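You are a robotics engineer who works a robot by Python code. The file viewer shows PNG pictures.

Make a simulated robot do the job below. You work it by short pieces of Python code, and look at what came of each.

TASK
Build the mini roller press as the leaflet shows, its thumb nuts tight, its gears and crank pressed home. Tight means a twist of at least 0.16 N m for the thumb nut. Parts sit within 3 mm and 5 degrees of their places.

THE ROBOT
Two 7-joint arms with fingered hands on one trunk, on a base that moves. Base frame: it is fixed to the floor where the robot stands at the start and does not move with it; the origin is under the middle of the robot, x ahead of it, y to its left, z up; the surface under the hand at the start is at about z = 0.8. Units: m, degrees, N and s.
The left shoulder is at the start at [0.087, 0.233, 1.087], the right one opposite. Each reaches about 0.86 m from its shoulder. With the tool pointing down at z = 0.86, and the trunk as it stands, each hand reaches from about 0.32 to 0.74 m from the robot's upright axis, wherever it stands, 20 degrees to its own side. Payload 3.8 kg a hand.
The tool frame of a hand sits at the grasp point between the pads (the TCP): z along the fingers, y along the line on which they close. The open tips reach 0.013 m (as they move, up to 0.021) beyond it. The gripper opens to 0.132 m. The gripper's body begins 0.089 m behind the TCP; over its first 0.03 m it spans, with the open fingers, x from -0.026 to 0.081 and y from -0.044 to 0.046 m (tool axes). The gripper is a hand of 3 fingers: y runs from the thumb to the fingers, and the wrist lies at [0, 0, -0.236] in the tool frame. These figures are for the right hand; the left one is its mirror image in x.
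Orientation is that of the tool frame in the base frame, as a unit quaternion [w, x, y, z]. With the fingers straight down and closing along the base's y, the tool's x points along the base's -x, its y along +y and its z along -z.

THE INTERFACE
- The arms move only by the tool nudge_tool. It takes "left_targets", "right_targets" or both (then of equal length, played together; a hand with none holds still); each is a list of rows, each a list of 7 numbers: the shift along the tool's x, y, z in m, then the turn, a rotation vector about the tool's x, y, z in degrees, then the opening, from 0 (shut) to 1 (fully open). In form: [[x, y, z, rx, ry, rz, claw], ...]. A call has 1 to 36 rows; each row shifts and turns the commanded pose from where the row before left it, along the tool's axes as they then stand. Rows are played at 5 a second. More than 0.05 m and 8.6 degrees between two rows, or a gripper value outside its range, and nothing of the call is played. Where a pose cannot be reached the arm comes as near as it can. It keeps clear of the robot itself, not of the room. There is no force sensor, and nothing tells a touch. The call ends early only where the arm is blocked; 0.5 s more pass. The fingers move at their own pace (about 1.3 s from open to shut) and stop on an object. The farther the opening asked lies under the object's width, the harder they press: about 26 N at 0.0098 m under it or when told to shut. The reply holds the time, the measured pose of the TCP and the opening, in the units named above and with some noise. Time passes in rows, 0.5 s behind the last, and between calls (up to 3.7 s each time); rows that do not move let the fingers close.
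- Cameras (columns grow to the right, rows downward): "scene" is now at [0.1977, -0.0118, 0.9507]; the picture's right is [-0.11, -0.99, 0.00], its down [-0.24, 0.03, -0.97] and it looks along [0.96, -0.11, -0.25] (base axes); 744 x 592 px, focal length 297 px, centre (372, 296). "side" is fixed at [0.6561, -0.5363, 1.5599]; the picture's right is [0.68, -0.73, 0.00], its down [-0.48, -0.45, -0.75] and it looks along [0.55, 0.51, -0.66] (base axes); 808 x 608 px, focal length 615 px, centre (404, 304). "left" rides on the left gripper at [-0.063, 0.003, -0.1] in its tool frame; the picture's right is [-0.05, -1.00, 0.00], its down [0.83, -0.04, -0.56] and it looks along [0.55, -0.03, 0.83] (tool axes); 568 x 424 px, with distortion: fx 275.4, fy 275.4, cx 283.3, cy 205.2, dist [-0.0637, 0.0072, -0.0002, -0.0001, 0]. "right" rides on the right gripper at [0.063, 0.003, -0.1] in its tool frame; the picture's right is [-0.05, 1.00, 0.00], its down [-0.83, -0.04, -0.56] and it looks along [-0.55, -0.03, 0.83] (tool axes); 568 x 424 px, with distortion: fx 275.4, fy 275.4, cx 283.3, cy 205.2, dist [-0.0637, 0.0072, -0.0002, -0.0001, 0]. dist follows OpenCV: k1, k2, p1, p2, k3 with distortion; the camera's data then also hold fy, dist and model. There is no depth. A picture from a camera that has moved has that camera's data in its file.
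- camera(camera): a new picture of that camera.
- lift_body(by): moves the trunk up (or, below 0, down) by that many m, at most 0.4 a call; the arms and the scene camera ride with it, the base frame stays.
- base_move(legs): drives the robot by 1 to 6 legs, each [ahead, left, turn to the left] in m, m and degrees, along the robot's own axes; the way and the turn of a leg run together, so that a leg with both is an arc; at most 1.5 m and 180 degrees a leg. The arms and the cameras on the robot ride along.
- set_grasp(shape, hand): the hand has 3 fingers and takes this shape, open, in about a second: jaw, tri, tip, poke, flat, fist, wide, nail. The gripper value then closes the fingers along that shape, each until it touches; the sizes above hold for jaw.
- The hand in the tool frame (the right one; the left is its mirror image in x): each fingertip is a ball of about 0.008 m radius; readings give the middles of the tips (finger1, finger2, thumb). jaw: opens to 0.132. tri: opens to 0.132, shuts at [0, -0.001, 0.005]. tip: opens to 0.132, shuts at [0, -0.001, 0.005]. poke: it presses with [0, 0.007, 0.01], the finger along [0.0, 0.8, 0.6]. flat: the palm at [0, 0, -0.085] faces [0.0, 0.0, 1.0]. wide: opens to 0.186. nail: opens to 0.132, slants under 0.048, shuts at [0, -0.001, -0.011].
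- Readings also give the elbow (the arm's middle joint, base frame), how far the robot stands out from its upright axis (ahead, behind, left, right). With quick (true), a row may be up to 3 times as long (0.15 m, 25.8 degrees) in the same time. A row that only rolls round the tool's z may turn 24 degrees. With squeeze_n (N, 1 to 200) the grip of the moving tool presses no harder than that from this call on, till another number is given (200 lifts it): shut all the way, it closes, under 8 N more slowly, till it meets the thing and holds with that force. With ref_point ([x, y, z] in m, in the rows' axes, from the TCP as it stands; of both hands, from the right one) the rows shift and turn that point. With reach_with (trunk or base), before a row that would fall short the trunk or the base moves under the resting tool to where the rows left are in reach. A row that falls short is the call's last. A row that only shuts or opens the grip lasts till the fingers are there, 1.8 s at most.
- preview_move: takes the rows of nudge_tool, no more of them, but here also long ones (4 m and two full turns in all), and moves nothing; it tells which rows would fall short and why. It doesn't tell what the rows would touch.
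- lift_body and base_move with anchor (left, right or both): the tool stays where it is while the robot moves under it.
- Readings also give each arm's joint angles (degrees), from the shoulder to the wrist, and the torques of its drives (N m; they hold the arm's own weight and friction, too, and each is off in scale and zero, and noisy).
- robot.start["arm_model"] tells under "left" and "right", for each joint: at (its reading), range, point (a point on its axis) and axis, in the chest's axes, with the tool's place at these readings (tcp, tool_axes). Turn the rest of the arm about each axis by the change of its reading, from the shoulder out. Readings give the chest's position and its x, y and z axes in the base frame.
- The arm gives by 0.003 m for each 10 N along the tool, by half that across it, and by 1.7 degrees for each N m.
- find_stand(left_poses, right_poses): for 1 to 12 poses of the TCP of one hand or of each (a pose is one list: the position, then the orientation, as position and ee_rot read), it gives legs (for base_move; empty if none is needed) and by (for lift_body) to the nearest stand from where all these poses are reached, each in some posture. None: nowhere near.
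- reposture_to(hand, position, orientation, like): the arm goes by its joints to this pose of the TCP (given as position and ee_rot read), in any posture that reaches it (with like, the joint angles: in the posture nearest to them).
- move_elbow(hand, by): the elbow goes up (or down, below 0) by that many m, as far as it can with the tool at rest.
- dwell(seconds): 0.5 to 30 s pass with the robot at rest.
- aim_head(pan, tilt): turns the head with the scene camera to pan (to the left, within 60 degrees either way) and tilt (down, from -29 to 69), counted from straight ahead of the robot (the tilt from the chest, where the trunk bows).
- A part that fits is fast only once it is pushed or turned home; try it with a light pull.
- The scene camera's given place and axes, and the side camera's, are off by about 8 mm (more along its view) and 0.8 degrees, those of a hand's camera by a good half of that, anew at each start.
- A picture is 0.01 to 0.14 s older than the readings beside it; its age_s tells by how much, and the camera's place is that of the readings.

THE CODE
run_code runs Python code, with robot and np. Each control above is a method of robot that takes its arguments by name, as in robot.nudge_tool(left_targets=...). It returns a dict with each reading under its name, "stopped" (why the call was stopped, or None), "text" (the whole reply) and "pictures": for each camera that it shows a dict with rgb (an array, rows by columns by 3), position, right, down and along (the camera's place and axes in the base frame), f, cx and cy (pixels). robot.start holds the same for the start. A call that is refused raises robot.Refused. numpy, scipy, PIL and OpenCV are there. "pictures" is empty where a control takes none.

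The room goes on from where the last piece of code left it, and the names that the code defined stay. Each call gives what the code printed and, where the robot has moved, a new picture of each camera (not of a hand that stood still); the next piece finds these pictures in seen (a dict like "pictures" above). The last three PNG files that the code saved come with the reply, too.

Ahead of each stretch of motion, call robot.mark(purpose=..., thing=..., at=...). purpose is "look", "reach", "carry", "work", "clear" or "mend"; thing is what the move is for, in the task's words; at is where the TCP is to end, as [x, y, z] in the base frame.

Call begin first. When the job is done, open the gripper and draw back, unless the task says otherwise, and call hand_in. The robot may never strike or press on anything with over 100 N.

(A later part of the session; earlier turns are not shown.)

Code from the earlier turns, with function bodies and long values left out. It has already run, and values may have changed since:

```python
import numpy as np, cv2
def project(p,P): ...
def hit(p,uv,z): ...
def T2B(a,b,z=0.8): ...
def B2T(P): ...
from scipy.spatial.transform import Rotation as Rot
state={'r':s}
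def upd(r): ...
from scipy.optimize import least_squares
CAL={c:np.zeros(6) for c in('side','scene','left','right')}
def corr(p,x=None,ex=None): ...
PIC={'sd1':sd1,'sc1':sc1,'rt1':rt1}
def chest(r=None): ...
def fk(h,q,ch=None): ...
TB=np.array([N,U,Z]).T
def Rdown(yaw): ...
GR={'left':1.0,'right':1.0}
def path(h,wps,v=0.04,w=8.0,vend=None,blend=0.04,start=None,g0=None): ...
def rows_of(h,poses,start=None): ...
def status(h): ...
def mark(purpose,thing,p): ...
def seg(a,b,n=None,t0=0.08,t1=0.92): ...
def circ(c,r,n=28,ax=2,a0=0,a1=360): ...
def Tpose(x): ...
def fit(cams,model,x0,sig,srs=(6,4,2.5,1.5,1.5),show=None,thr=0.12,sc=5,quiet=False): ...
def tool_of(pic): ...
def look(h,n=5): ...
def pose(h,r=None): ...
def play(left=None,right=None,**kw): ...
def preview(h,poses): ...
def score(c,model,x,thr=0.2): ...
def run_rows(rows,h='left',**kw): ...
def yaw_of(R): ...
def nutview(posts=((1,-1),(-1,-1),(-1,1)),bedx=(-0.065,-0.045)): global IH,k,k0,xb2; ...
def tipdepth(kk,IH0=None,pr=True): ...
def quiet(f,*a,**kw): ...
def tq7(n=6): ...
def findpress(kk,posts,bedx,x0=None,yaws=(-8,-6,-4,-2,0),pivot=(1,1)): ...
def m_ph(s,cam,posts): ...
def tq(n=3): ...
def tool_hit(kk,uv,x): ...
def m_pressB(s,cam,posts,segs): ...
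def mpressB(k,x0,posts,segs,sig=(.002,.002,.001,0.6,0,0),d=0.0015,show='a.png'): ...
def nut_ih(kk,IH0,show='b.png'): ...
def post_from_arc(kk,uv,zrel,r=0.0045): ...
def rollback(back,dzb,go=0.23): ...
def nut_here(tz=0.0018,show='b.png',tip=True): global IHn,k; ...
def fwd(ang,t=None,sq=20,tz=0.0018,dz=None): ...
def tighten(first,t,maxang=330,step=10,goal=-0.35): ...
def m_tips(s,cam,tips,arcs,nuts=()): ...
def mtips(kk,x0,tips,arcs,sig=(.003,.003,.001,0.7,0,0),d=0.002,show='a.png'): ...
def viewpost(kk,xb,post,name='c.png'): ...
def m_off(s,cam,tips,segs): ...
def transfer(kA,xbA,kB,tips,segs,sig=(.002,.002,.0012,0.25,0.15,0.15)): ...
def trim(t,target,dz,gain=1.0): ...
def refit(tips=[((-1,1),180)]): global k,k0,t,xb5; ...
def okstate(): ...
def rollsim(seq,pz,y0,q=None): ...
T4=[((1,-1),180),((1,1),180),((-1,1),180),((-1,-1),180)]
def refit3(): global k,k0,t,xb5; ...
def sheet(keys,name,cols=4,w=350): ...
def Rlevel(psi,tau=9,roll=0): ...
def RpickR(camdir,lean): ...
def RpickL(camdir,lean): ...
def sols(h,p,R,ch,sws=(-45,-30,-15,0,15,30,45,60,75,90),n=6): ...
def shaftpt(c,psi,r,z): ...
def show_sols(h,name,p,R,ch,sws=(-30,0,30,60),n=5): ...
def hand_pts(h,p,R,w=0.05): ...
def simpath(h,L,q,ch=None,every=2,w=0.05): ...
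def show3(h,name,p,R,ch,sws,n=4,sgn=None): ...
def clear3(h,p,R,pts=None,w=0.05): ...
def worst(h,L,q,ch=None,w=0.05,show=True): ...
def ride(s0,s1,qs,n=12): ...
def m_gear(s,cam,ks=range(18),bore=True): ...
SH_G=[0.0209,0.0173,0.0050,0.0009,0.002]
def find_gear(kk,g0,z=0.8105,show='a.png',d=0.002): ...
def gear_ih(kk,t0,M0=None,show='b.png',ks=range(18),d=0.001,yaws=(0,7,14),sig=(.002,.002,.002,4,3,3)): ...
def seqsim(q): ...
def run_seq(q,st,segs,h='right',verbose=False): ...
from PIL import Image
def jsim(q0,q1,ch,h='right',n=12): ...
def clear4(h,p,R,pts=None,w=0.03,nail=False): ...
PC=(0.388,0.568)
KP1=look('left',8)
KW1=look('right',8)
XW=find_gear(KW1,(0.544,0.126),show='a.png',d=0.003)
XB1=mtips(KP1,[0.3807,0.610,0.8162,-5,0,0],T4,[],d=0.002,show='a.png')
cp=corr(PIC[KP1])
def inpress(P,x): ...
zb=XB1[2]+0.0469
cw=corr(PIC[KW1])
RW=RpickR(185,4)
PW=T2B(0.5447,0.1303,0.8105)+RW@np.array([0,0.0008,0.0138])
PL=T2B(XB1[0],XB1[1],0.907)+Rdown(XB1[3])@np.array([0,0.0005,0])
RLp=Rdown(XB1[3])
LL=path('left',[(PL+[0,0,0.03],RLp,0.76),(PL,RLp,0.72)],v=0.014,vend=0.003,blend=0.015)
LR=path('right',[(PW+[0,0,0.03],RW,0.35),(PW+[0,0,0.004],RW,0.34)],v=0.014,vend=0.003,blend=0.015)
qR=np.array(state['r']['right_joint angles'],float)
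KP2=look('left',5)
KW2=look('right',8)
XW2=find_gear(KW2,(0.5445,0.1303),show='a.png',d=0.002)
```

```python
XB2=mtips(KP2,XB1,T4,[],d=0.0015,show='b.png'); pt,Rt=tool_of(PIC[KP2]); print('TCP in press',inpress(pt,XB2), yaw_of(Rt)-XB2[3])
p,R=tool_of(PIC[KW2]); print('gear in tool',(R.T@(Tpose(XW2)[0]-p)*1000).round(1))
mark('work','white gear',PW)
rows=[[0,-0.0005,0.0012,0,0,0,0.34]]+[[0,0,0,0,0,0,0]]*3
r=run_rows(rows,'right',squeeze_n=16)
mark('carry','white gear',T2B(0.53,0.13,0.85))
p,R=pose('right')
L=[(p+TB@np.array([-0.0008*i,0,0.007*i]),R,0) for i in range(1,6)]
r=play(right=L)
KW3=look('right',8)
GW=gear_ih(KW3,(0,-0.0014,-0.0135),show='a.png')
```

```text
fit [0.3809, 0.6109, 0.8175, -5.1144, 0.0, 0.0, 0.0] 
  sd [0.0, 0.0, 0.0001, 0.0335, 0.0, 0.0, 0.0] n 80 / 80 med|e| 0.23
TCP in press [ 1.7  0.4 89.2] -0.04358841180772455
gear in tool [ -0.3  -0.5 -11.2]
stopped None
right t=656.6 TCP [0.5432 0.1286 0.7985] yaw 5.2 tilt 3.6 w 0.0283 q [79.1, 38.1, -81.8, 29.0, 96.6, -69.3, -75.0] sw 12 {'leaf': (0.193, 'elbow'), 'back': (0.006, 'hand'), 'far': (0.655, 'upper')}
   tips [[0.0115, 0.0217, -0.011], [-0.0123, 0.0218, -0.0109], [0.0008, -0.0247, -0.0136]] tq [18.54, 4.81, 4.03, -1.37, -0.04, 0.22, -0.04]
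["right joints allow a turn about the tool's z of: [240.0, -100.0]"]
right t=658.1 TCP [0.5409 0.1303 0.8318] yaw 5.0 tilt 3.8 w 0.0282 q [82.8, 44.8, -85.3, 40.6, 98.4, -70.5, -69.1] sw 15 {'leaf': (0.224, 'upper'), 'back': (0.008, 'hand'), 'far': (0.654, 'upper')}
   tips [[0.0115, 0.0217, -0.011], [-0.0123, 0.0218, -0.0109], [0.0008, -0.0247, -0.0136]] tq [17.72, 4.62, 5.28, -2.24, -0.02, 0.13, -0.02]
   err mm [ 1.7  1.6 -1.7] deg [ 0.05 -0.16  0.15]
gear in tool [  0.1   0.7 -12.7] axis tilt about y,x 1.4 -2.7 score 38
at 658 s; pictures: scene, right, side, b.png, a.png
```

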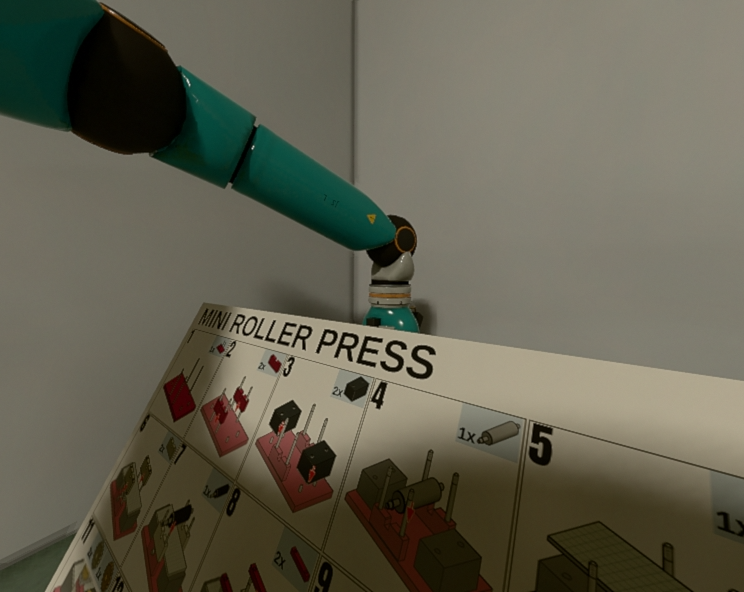

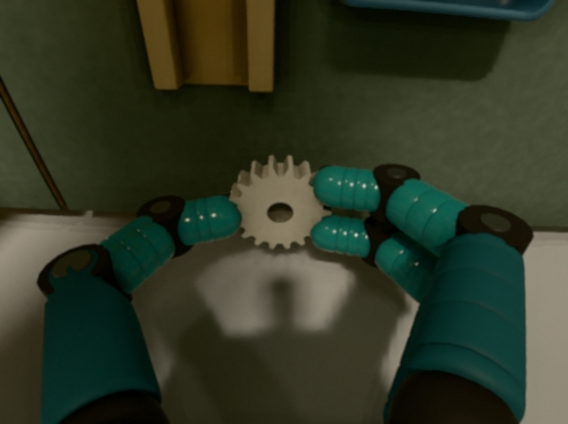

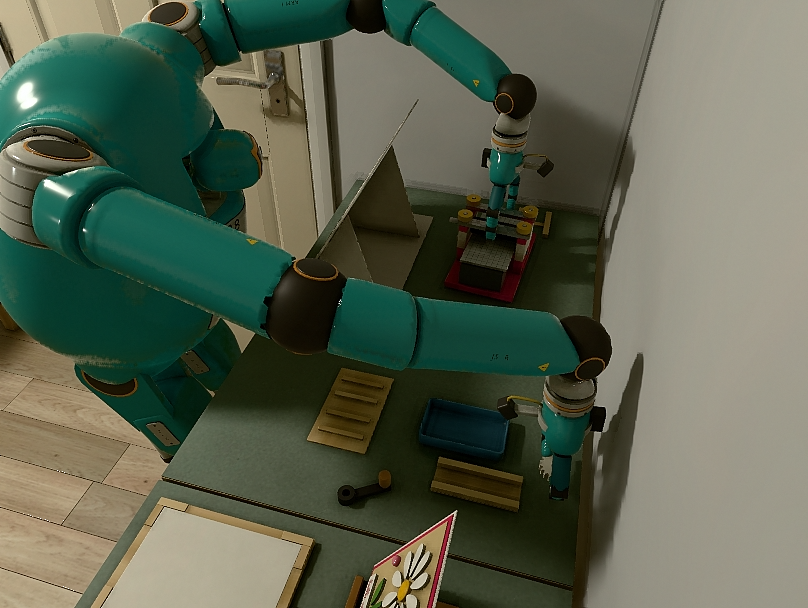

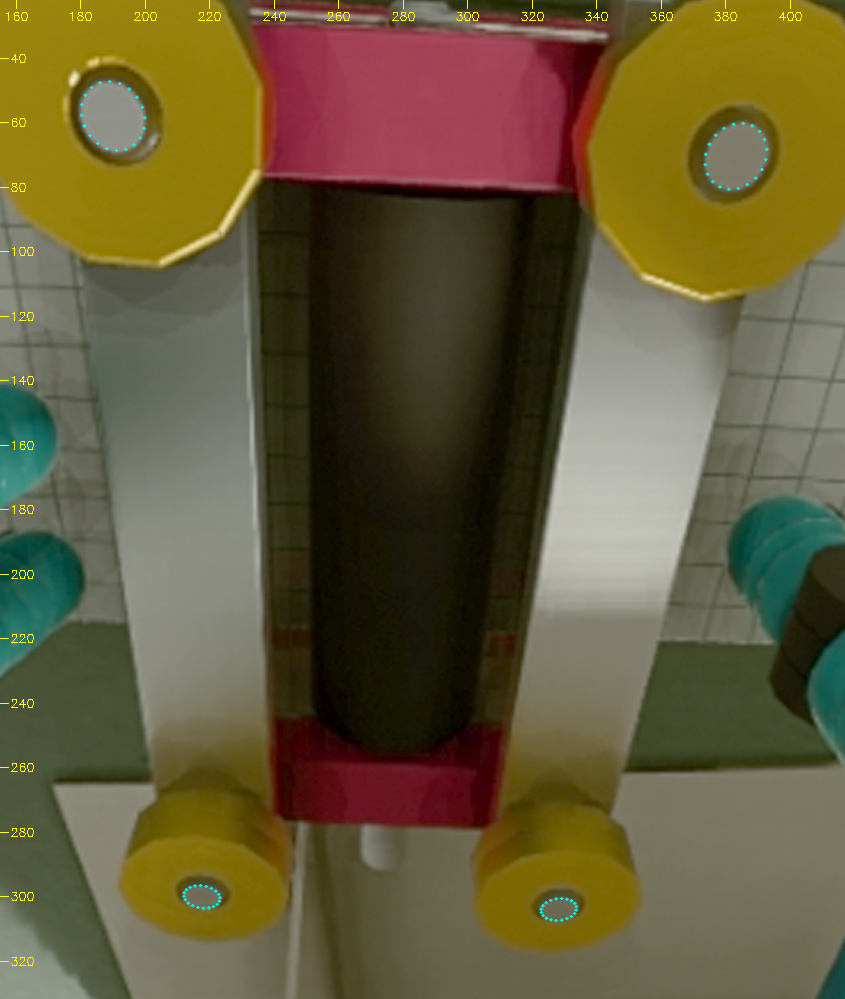

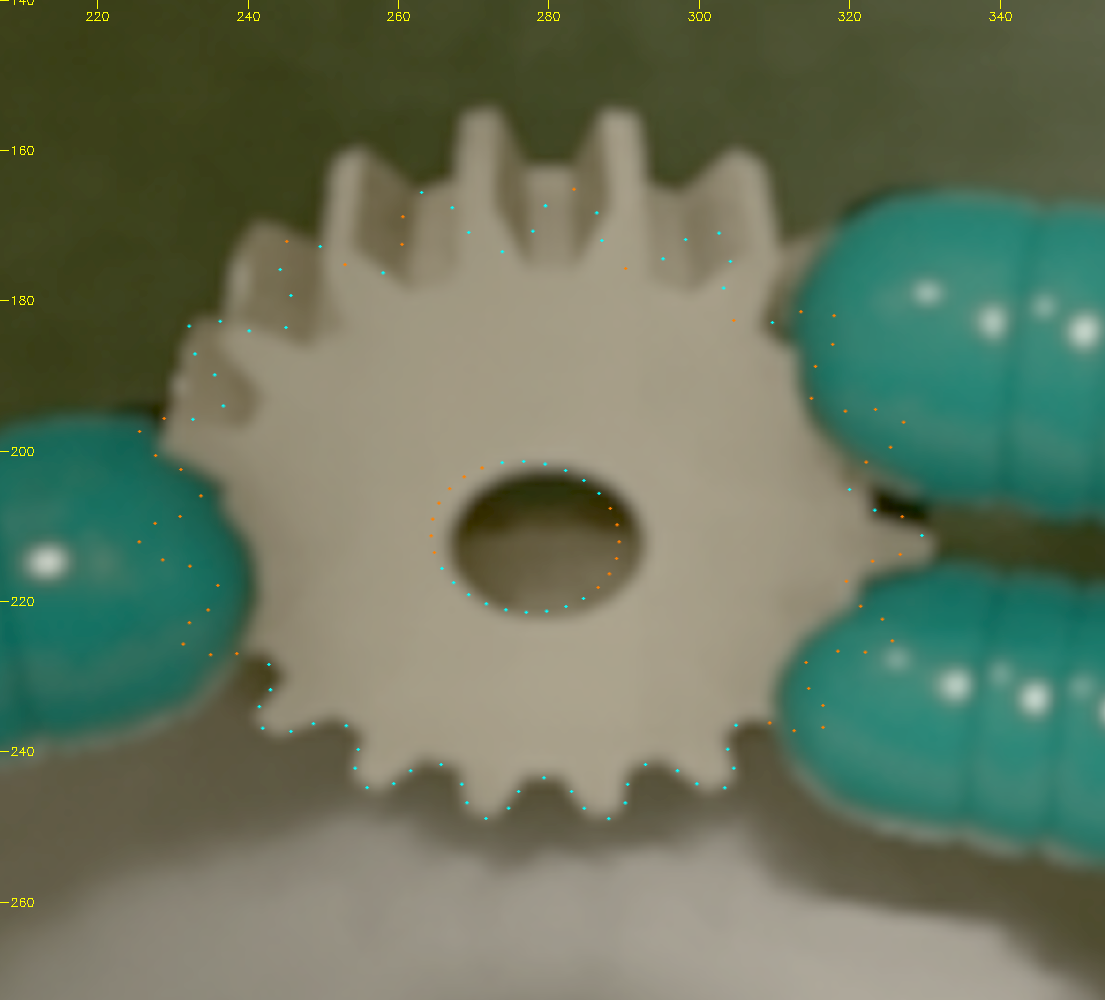

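```python
Rv=TB@np.diag([-1.,1,-1]); pv=T2B(0.3,0.3,0.9)
def vcam(kk,x=None):
    p,R=tool_of(PIC[kk]); c=corr(PIC[kk],x); cv=dict(c); cv['position']=pv+Rv@(R.T@(c['position']-p))
    for n in('right','down','along'): cv[n]=Rv@(R.T@np.asarray(c[n]))
    return cv
def m_gear2(s,cam):
    Rt,Rr,hb,wt,wr,th=s[:6]; az=np.degrees(np.arctan2(cam[1],cam[0])); E=[circ((0,0,0),hb,28)]
    for i in range(18):
        d=abs((20*i-az+180)%360-180); a=np.radians(20*i); M=np.array([[np.cos(a),-np.sin(a),0],[np.sin(a),np.cos(a),0],[0,0,1]])
        if d>128:
            for sg in(1,-1): E.append(seg(M@[Rr,sg*wr,0],M@[Rt,sg*wt,0],2,0.3,0.7))
            E.append(seg(M@[Rt,-wt,0],M@[Rt,wt,0],1,0.5,0.5))
        if d<38:
            E.append(seg(M@[Rt,-wt,-th],M@[Rt,wt,-th],2,0.3,0.7))
        d2=abs((20*i+10-az+180)%360-180)
        if d2>135 or d2<45: E.append(circ((0,0,0),Rr,1,2,20*i+10,20*i+10.01))
        if d2<25: E.append(circ((0,0,-th),Rr,1,2,20*i+10,20*i+10.01))
    return np.vstack(E)
def gear_ih2(kk,t0,show='a.png',d=0.001,yaws=(2,9,16),sig=(.002,.002,.002,4,3,3),tilt=(0,0)):
    cv=vcam(kk); P0=B2T(pv+Rv@np.array(t0)); best=None; az=np.degrees(np.arctan2(*(B2T(cv['position'])-P0)[1::-1]))
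    for da in(-d,0,d):
      for db_ in(-d,0,d):
        for y in yaws:
            cam0=Rot.from_euler('z',-y,degrees=True).as_matrix()@(B2T(cv['position'])-P0); E0=m_gear2(list(SH_G)+[0.010],cam0); mdl=lambda s,c_,E0=E0:E0
            try: x=fit([cv],mdl,np.r_[P0+[da,db_,0],y,tilt[0],tilt[1]],list(sig),srs=(3,2,1.2),quiet=True,thr=0.06)
            except Exception as e: continue
            s=score(cv,mdl,x)/len(E0)
            if best is None or s>best[0]: best=(s,x,mdl)
    x=fit([cv],best[2],best[1],list(sig),srs=(1.5,1.2),show=show,sc=8,thr=0.06)
    P,Q=Tpose(x); t=Rv.T@(P-pv); M=Rv.T@Q; n=-M[:,2]
    print('gear in tool',(t*1000).round(2),'axis x/z,y/z deg %.1f %.1f'%(np.degrees(np.arctan2(n[0],n[2])),np.degrees(np.arctan2(n[1],n[2]))),'score %.2f'%best[0]); return t,M
GW=gear_ih2(KW3,(-0.0005,0.0013,-0.012))
```

```text
fit [0.3005, 0.3018, 0.9128, 5.8767, 3.8156, -0.618] 
  sd [0.0001, 0.0, 0.0002, 0.2138, 0.3228, 0.4435] n 73 / 74 med|e| 0.10
gear in tool [ -0.49   1.83 -12.78] axis x/z,y/z deg 3.7 -1.0 score 0.99
at 658 s; pictures: a.png
```

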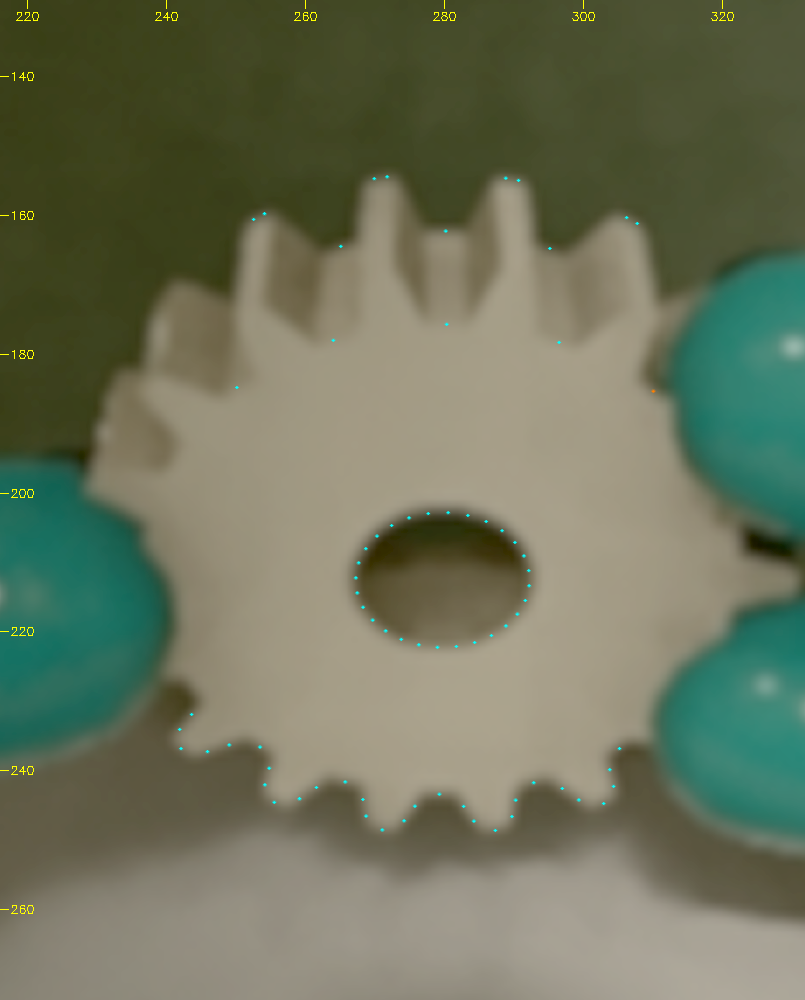

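```python
mark('reach','roller press',PL)
r=run_rows([[0,0,0,0,0,0,0.0]]*3,'left',squeeze_n=26)
KP3=look('left',8)
XB3=mtips(KP3,XB2,T4,[],d=0.0015,show='b.png'); pt,Rt=tool_of(PIC[KP3]); print('TCP in press',inpress(pt,XB3), yaw_of(Rt)-XB3[3])
```

```text
stopped None
left t=663.6 TCP [0.3796 0.6125 0.9035] yaw -5.0 tilt 0.7 w 0.0694 q [104.0, 39.3, -108.8, 60.9, -62.3, 67.7, -74.3] sw 34 {'leaf': (0.088, 'fore'), 'back': (0.121, 'cam'), 'far': (0.087, 'elbow')}
   tips [[-0.0122, 0.0428, 0.0021], [0.0117, 0.0432, 0.0031], [0.0001, -0.0448, 0.0043]] tq [18.79, 3.76, 6.53, -2.98, 0.32, -0.14, -0.02]
fit [0.3801, 0.6118, 0.8173, -4.9837, 0.0, 0.0, 0.0] 
  sd [0.0, 0.0, 0.0001, 0.0347, 0.0, 0.0, 0.0] n 80 / 80 med|e| 0.27
TCP in press [ 1.5  1.2 87.6] 0.00784242733073981
at 665 s; pictures: scene, left, side, b.png
```

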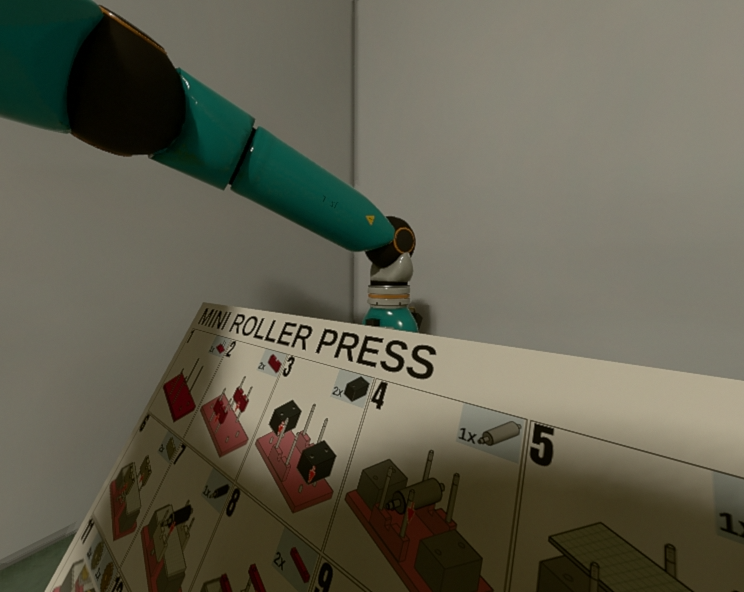

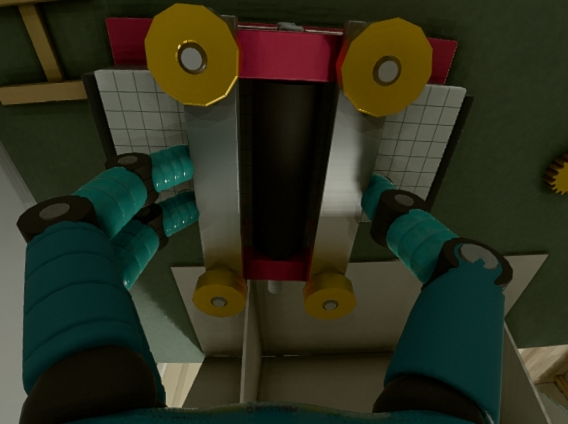

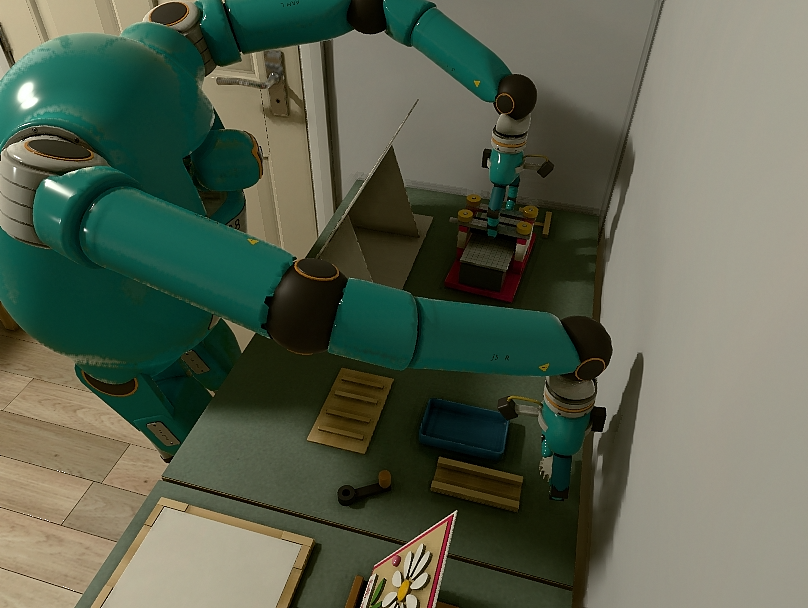

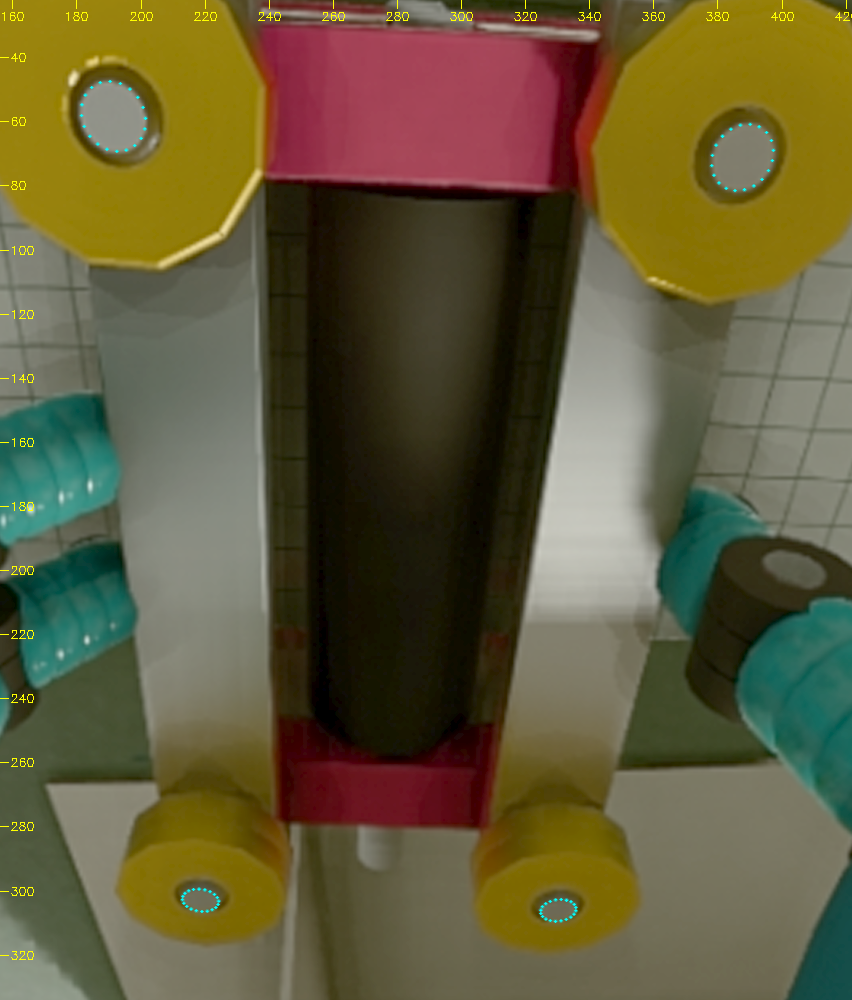

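```python
def rows_from(st,L):
    p,R=st; out=[]
    for pp,RR,g in L:
        out.append(list(R.T@(pp-p))+list(np.degrees(Rot.from_matrix(R.T@RR).as_rotvec()))+[float(g)]); p,R=pp,RR
    return [[float(v) for v in r_] for r_ in out]
def both(Lr,Rr,**kw):
    n=max(len(Lr),len(Rr)); Lr=Lr+[[0]*6+[Lr[-1][6]]]*(n-len(Lr)); Rr=Rr+[[0]*6+[Rr[-1][6]]]*(n-len(Rr))
    r=upd(robot.nudge_tool(left_targets=Lr,right_targets=Rr,**kw)); GR['left']=Lr[-1][6]; GR['right']=Rr[-1][6]; print('stopped',r['stopped']); status('left'); status('right'); return r
stL=(T2B(0.381,0.612,0.906),Rdown(-5.1))
LL=path('left',[(T2B(0.384,0.586,0.906),Rdown(10),0)],v=0.005,w=2.5,vend=0.002,start=stL,g0=0)
LR=path('right',[(T2B(0.525,0.135,0.875),RpickR(185,5),0),(T2B(0.42,0.20,0.93),RpickR(215,10),0)],v=0.025,w=6,vend=0.008,blend=0.03)
qR=np.array(state['r']['right_joint angles'],float); worst('right',LR,qR,w=0.03); print(len(LL),len(LR))
mark('work','roller press',T2B(*PC,0.906))
r=both(rows_from(stL,LL),rows_of('right',LR)); stL=LL[-1][:2]
KP4=look('left',5)
XB4=mtips(KP4,[0.384,0.585,0.8172,10,0,0],T4,[],sig=(.003,.003,.002,1.5,1,1),d=0.002,show='b.png'); pt,Rt=tool_of(PIC[KP4]); print('TCP in press',inpress(pt,XB4), yaw_of(Rt)-XB4[3])
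```

```text
9 rows q [ 90.  67. -85.  97.  91. -68. -62.] max|q| [90. 67. 86. 97. 98. 71. 69.] sw 14 {'leaf': (0.208, 'palm', 8), 'back': (0.012, 'brk', 0), 'far': (0.597, 'knuck', 8), 'table': (0.029, 'tip', 0)}
8 9
stopped None
left t=667.6 TCP [0.3832 0.5988 0.9035] yaw 8.5 tilt 0.7 w 0.0692 q [104.9, 36.8, -110.4, 60.6, -62.1, 67.0, -58.8] sw 36 {'leaf': (0.091, 'fore'), 'back': (0.118, 'cam'), 'far': (0.099, 'elbow')}
   tips [[-0.0119, 0.0486, 0.0016], [0.0116, 0.0539, 0.0013], [0.0006, -0.0375, 0.0028]] tq [19.92, -4.97, 13.68, 2.11, 4.92, -1.52, 0.95]
right t=667.6 TCP [0.4181 0.1988 0.9298] yaw 35.0 tilt 9.9 w 0.0275 q [88.9, 67.1, -83.5, 96.4, 90.7, -68.7, -62.2] sw 13 {'leaf': (0.203, 'hand'), 'back': (0.134, 'fing'), 'far': (0.607, 'fing')}
   tips [[0.0113, 0.0214, -0.0114], [-0.0123, 0.0218, -0.0109], [-0.0007, -0.0236, -0.0128]] tq [14.12, 3.77, 8.28, -1.36, -0.01, 0.31, -0.07]
fit [0.3832, 0.5836, 0.8167, 10.2787, -0.1009, -0.0039, 0.0] 
  sd [0.0004, 0.0013, 0.0003, 0.158, 0.1625, 0.7446, 0.0] n 29 / 80 med|e| 0.51
TCP in press [ 5.  14.3 87.6] -1.7314639558097422
at 668 s; pictures: scene, right, left, side, b.png
```

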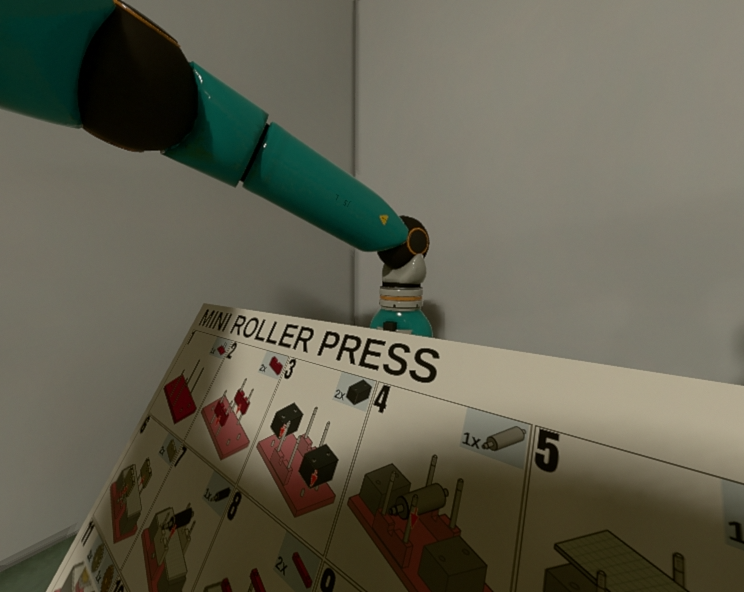

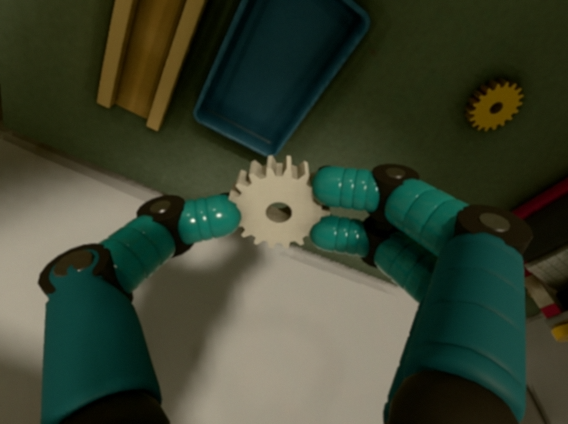

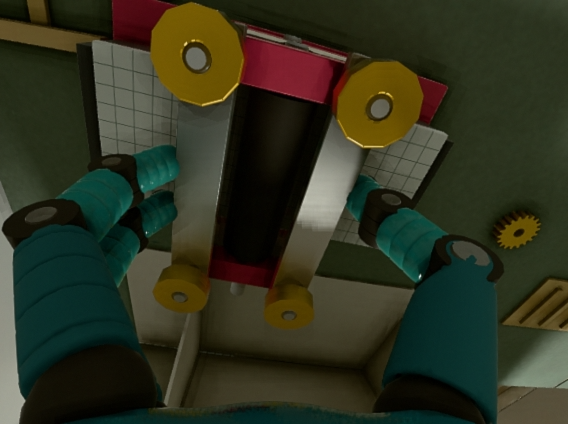

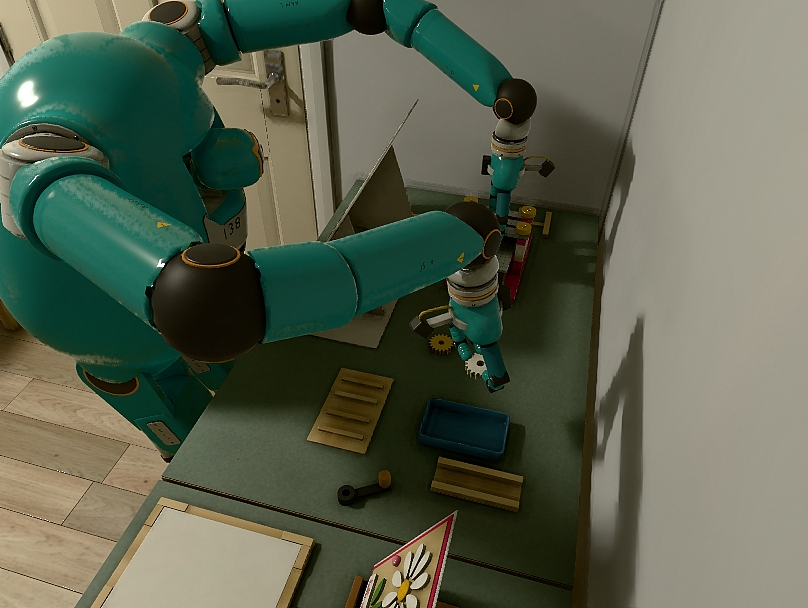

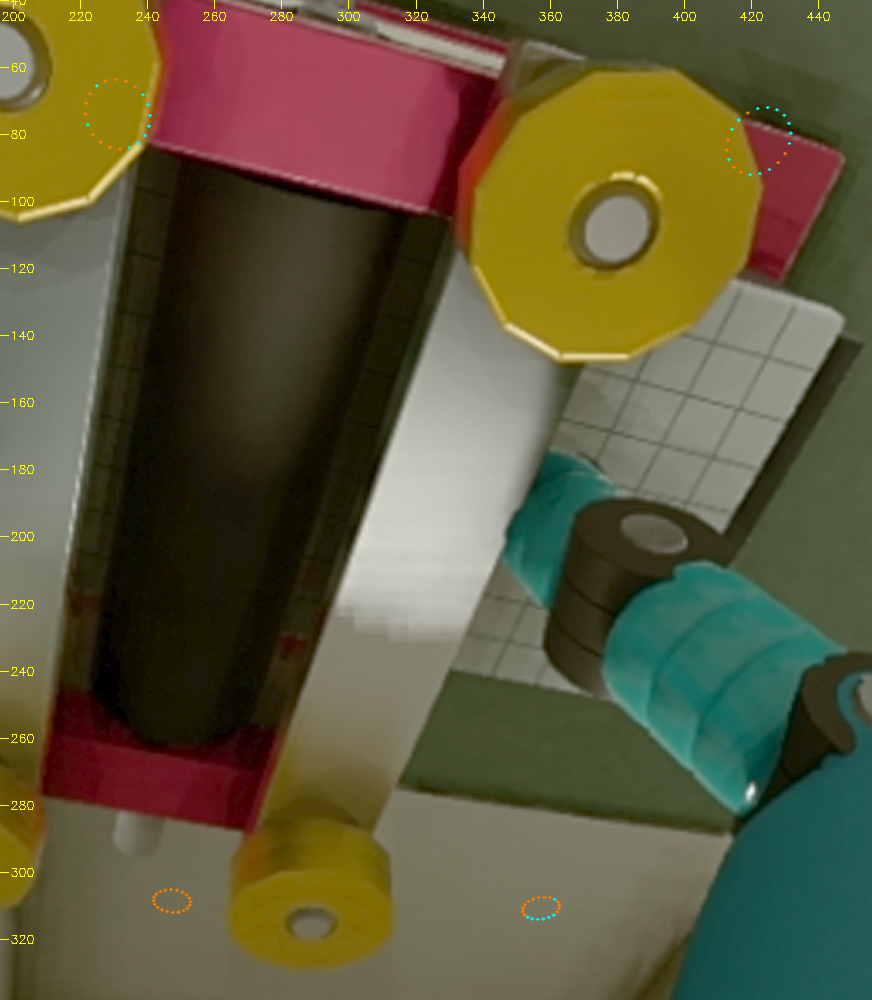

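```python
def press_from_tips(kk,uvs,z=0.8170):
    c=corr(PIC[kk]); M=np.array([[sa*0.056,sb*0.029,0.1044] for sa,sb in [(1,1),(1,-1),(-1,1),(-1,-1)]])
    def res(x):
        P,Q=Tpose(x); return np.r_[(project(c,P+M@Q.T)-np.array(uvs)).ravel(),x[4]*0.3,x[5]*0.3,(x[2]-z)*300]
    so=least_squares(res,[0.38,0.6,z,0,0,0],x_scale=[.001,.001,.001,1,1,1]); print(so.x.round(4),np.abs(so.fun[:8]).max().round(2)); return so.x
x=press_from_tips(KP4,[(195.5,58),(379.5,108),(179.5,297),(288.5,315.5)])
XB4=mtips(KP4,x,T4,[],sig=(.002,.002,.002,1,1,1),d=0.0005,show='b.png'); pt,Rt=tool_of(PIC[KP4]); print('TCP in press',inpress(pt,XB4), yaw_of(Rt)-XB4[3])
def wrench(h,dtq,q):
    pp,RR,pts,axs=fk(h,q,chest()); J=np.vstack([np.cross(axs,pp-pts).T,axs.T])
    W=np.linalg.lstsq(J.T,dtq,rcond=None)[0]; return (W[:3]@TB).round(1),(W[3:]@TB).round(2)
qL=np.array(state['r']['left_joint angles'],float); tq=np.array(state['r']['left_joint torques'])
tq0=np.array([17.03, 4.91, 5.03, -3.23, -0.01, -0.08, 0.0])
print('now',wrench('left',tq-tq0,qL)); print('after grip',wrench('left',np.array([18.79, 3.76, 6.53, -2.98, 0.32, -0.14, -0.02])-tq0,qL))
print(state['r']['text'])
```

```text
[ 0.3787  0.6058  0.8165 -2.3195 -0.293  -0.1591] 0.17
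fit [0.3784, 0.6061, 0.817, -2.3793, -0.1411, -0.0388, 0.0] 
  sd [0.0001, 0.0002, 0.0001, 0.0419, 0.08, 0.123, 0.0] n 80 / 80 med|e| 0.26
TCP in press [ 7.5 -7.3 87.3] 10.92654394885104
now (array([ -3.2, -21.5,   3.1]), array([-0.47, -0.17,  0.85]))
after grip (array([ 1.5, -2.8,  2.5]), array([ 0.21,  0.44, -0.04]))
time: 667.6
left_position: [1.4947, -0.0131, 0.9035]
left_ee_rot: [0.005, 0.456, 0.89, 0.003]
left_width: 0.0692
left_shape: nail
left_fingertips: [[-0.0119, 0.0486, 0.0016], [0.0116, 0.0539, 0.0013], [0.0006, -0.0375, 0.0028]]
left_joint angles: [104.9, 36.8, -110.4, 60.6, -62.1, 67.0, -58.8]
left_joint torques: [19.92, -4.97, 13.68, 2.11, 4.92, -1.52, 0.95]
left_elbow: [1.4404, 0.2619, 1.2425]
right_position: [1.1549, -0.227, 0.9298]
right_ee_rot: [0.083, 0.239, 0.967, -0.022]
right_width: 0.0275
right_shape: nail
right_fingertips: [[0.0113, 0.0214, -0.0114], [-0.0123, 0.0218, -0.0109], [-0.0007, -0.0236, -0.0128]]
right_joint angles: [88.9, 67.1, -83.5, 96.4, 90.7, -68.7, -62.2]
right_joint torques: [14.12, 3.77, 8.28, -1.36, -0.01, 0.31, -0.07]
right_elbow: [0.8288, -0.1722, 1.2261]
left joints allow a turn about the tool's z of: [120.0, -240.0]
right joints allow a turn about the tool's z of: [230.0, -110.0]
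trunk travel left (down, up): [-0.476, 0.006]
robot x, y, heading: [0.9931, 0.3281, -48.7]
stands out: [0.675, 0.28, 0.376, 0.527]
chest position: [0.9871, 0.3386, 1.1802]
chest axes: [[0.6515, -0.7443, -0.1471], [0.7522, 0.6589, -0.002], [0.0984, -0.1093, 0.9891]]
head pan, tilt: [22.0, 5.0]
at 668 s; pictures: b.png
```

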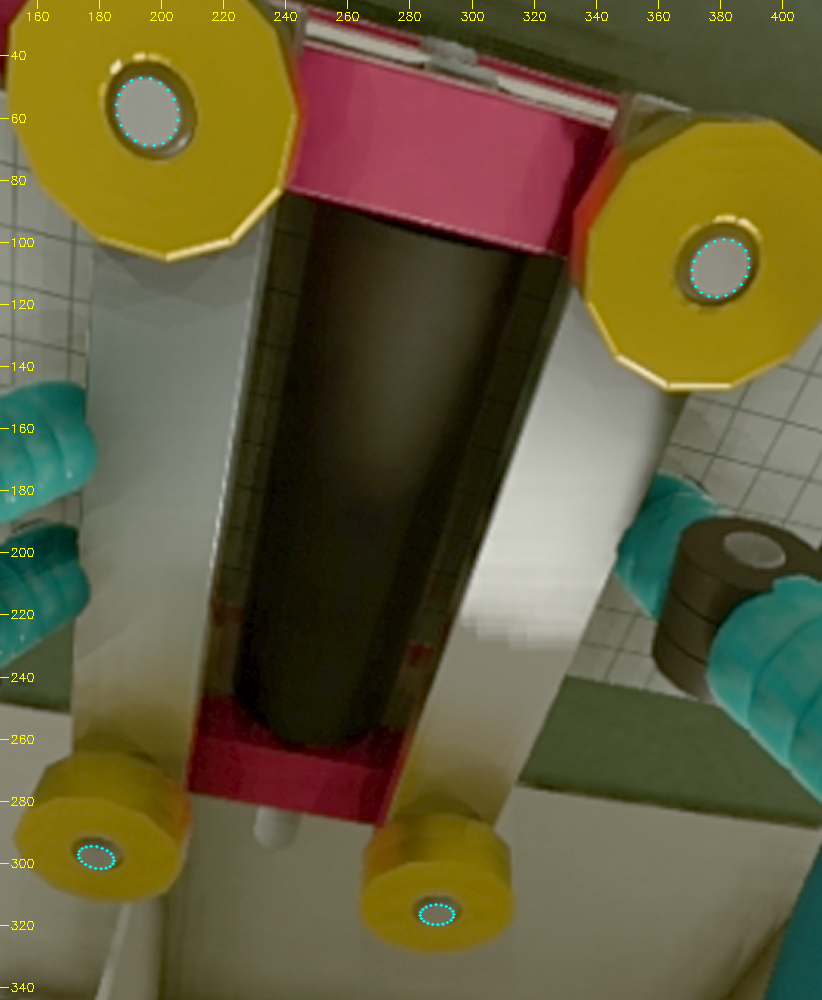

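```python
mark('mend','roller press',T2B(0.3784,0.6061,0.905))
tgt=(T2B(0.3790,0.6066,0.906),Rdown(-2.4))
LL=path('left',[(tgt[0],tgt[1],0)],v=0.008,w=4,vend=0.003,start=stL,g0=0)
rows=rows_from(stL,LL); n=len(rows); print(n)
for i,r_ in enumerate(rows): r_[6]=0.0 if i<n-3 else (0.62,0.7,0.78)[i-(n-3)]
r=run_rows(rows,'left'); stL=tgt
r=upd(robot.set_grasp(shape='jaw',hand='left')); GR['left']=1.0; status('left')
KP5=look('left',5)
XB5=mtips(KP5,XB4,T4,[],d=0.0015,show='b.png'); pt,Rt=tool_of(PIC[KP5]); print('TCP in press',inpress(pt,XB5), yaw_of(Rt)-XB5[3])
```

```text
5
stopped None
left t=669.9 TCP [0.3785 0.6051 0.9063] yaw -2.4 tilt 0.1 w 0.0956 q [104.0, 39.0, -108.8, 62.2, -63.1, 67.4, -70.1] sw 34 {'leaf': (0.088, 'fore'), 'back': (0.122, 'cam'), 'far': (0.089, 'elbow')}
   tips [[-0.0113, 0.0611, 0.0036], [0.0118, 0.063, 0.0042], [-0.0002, -0.0604, 0.0052]] tq [16.24, 4.72, 5.19, -3.4, -0.08, -0.15, -0.05]
left t=670.8 TCP [0.3791 0.6068 0.9059] yaw -2.4 tilt 0.1 w 0.131 q [104.0, 39.0, -108.8, 62.0, -63.1, 67.4, -70.1] sw 34 {'leaf': (0.088, 'fore'), 'back': (0.121, 'cam'), 'far': (0.089, 'elbow')}
   tips [[-0.0119, 0.0733, 0.0055], [0.0119, 0.0739, 0.0052], [-0.0003, -0.075, 0.0043]] tq [17.01, 4.39, 5.04, -3.18, 0.0, -0.07, 0.0]
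fit [0.3782, 0.6071, 0.8172, -2.3602, -0.1411, -0.0388, 0.0] 
  sd [0.0, 0.0, 0.0001, 0.035, 0.0, 0.0, 0.0] n 80 / 80 med|e| 0.24
TCP in press [ 1.8 -0.6 89.1] 0.007531337284668371
at 671 s; pictures: scene, left, side, b.png
```

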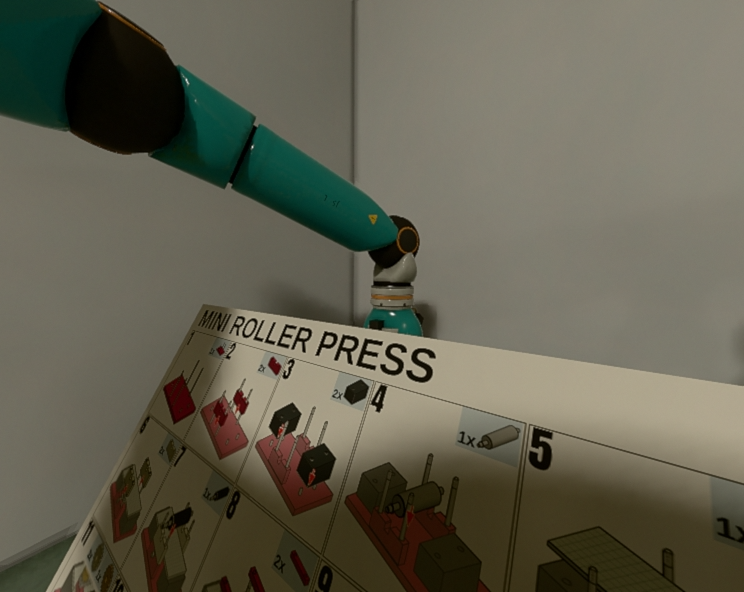

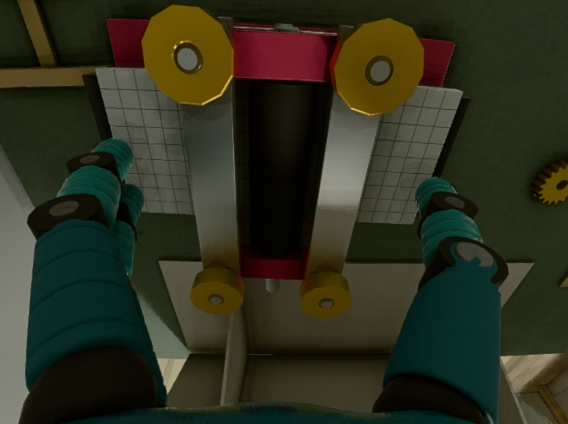

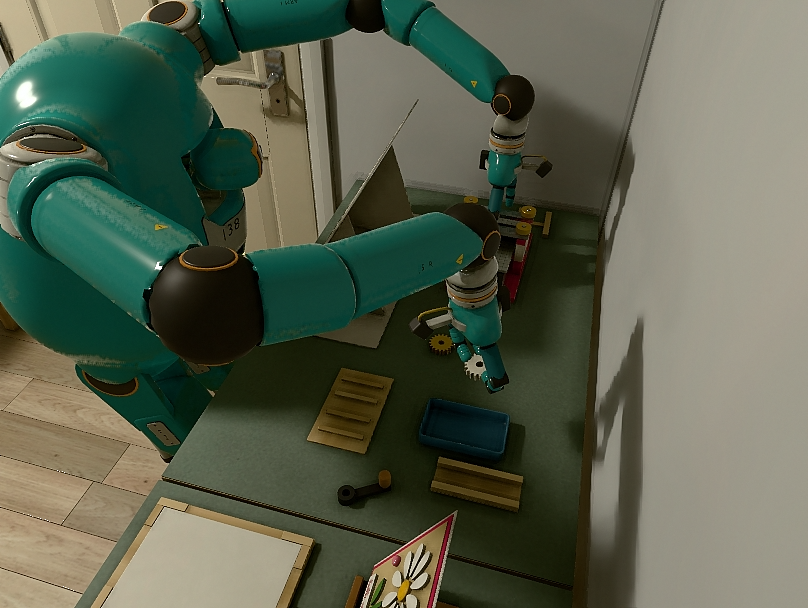

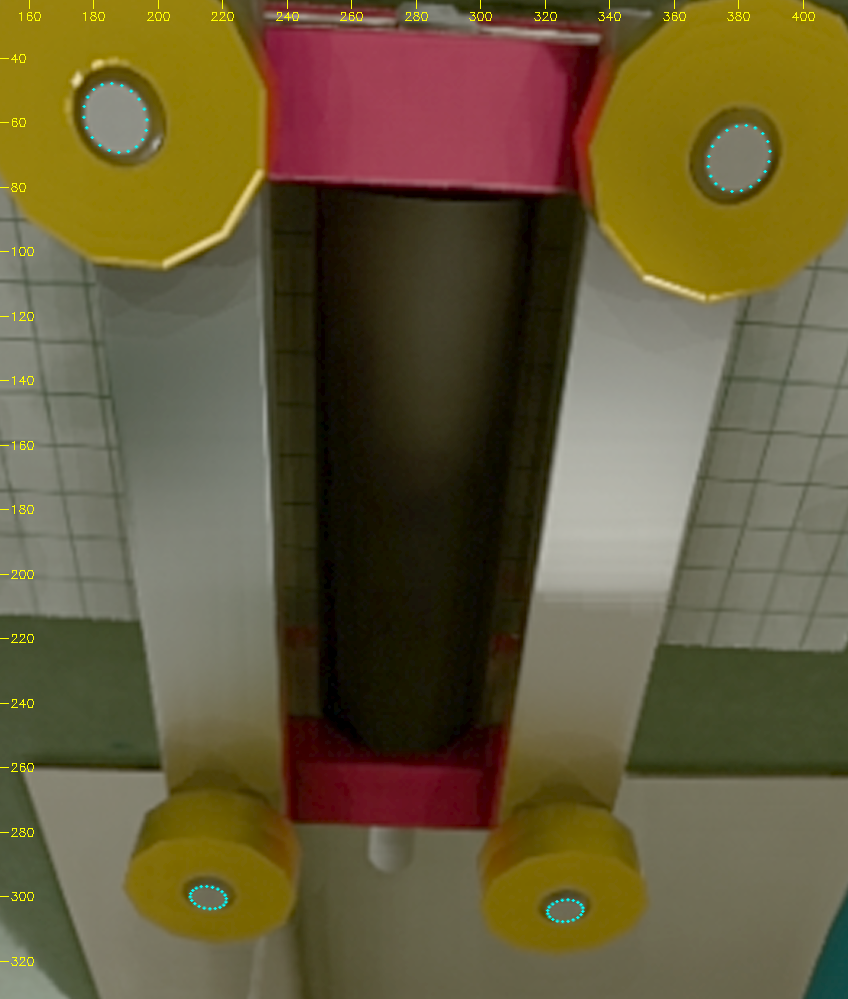

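```python
tq0=np.array(state['r']['left_joint torques'])
mark('work','roller press',T2B(0.3782,0.6071,0.911))
rows=[[0.0018,0.0011,0.003,0,0,0,0.75]]+[[0,0,0,0,0,0,0.0]]*3
r=run_rows(rows,'left',squeeze_n=200); stL=(T2B(0.3775,0.6077,0.903),Rdown(-2.4))
def wl(): 
    r=state['r']; return wrench('left',np.array(r['left_joint torques'])-tq0,np.array(r['left_joint angles']))
print(wl())
r=run_rows([[0,0,-0.002,0,0,0,0]]*4,'left'); stL=(stL[0]+[0,0,0.008],stL[1]); print(wl())
KP6=look('left',5)
XB6=mtips(KP6,XB5,T4,[],sig=(.002,.002,.003,1,1,1),d=0.0015,show='b.png'); pt,Rt=tool_of(PIC[KP6]); print('TCP in press',inpress(pt,XB6), yaw_of(Rt)-XB6[3])
```

```text
stopped None
left t=676.5 TCP [0.3775 0.6079 0.9014] yaw -2.5 tilt 0.5 w 0.0687 q [103.6, 39.4, -108.8, 62.7, -63.3, 66.8, -70.0] sw 34 {'leaf': (0.085, 'fore'), 'back': (0.123, 'cam'), 'far': (0.086, 'elbow')}
   tips [[-0.0127, 0.0433, 0.0051], [0.012, 0.043, 0.0047], [-0.0001, -0.0433, 0.0036]] tq [19.44, 5.1, 6.38, -4.06, -0.12, -0.22, -0.01]
(array([2.1, 0.2, 4. ]), array([-0.15,  0.3 , -0.05]))
stopped None
left t=677.7 TCP [0.3762 0.6073 0.9034] yaw -2.5 tilt 0.4 w 0.07 q [104.2, 39.8, -108.8, 63.4, -63.4, 67.0, -69.6] sw 34 {'leaf': (0.089, 'fore'), 'back': (0.124, 'cam'), 'far': (0.085, 'elbow')}
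   tips [[-0.0127, 0.0433, 0.0051], [0.012, 0.043, 0.0047], [-0.0004, -0.0453, 0.0035]] tq [25.93, 7.5, 9.69, -6.36, -0.13, 0.22, -0.03]
(array([ 7.2,  1.5, 16.6]), array([-0.7 ,  1.92, -0.17]))
fit [0.3792, 0.6072, 0.8154, -2.4825, -0.1609, -0.0291, 0.0] 
  sd [0.0001, 0.0002, 0.0001, 0.0382, 0.0774, 0.124, 0.0] n 80 / 80 med|e| 0.25
TCP in press [-0.3  0.9 88.4] -0.026819417416445113
at 678 s; pictures: scene, left, side, b.png
```

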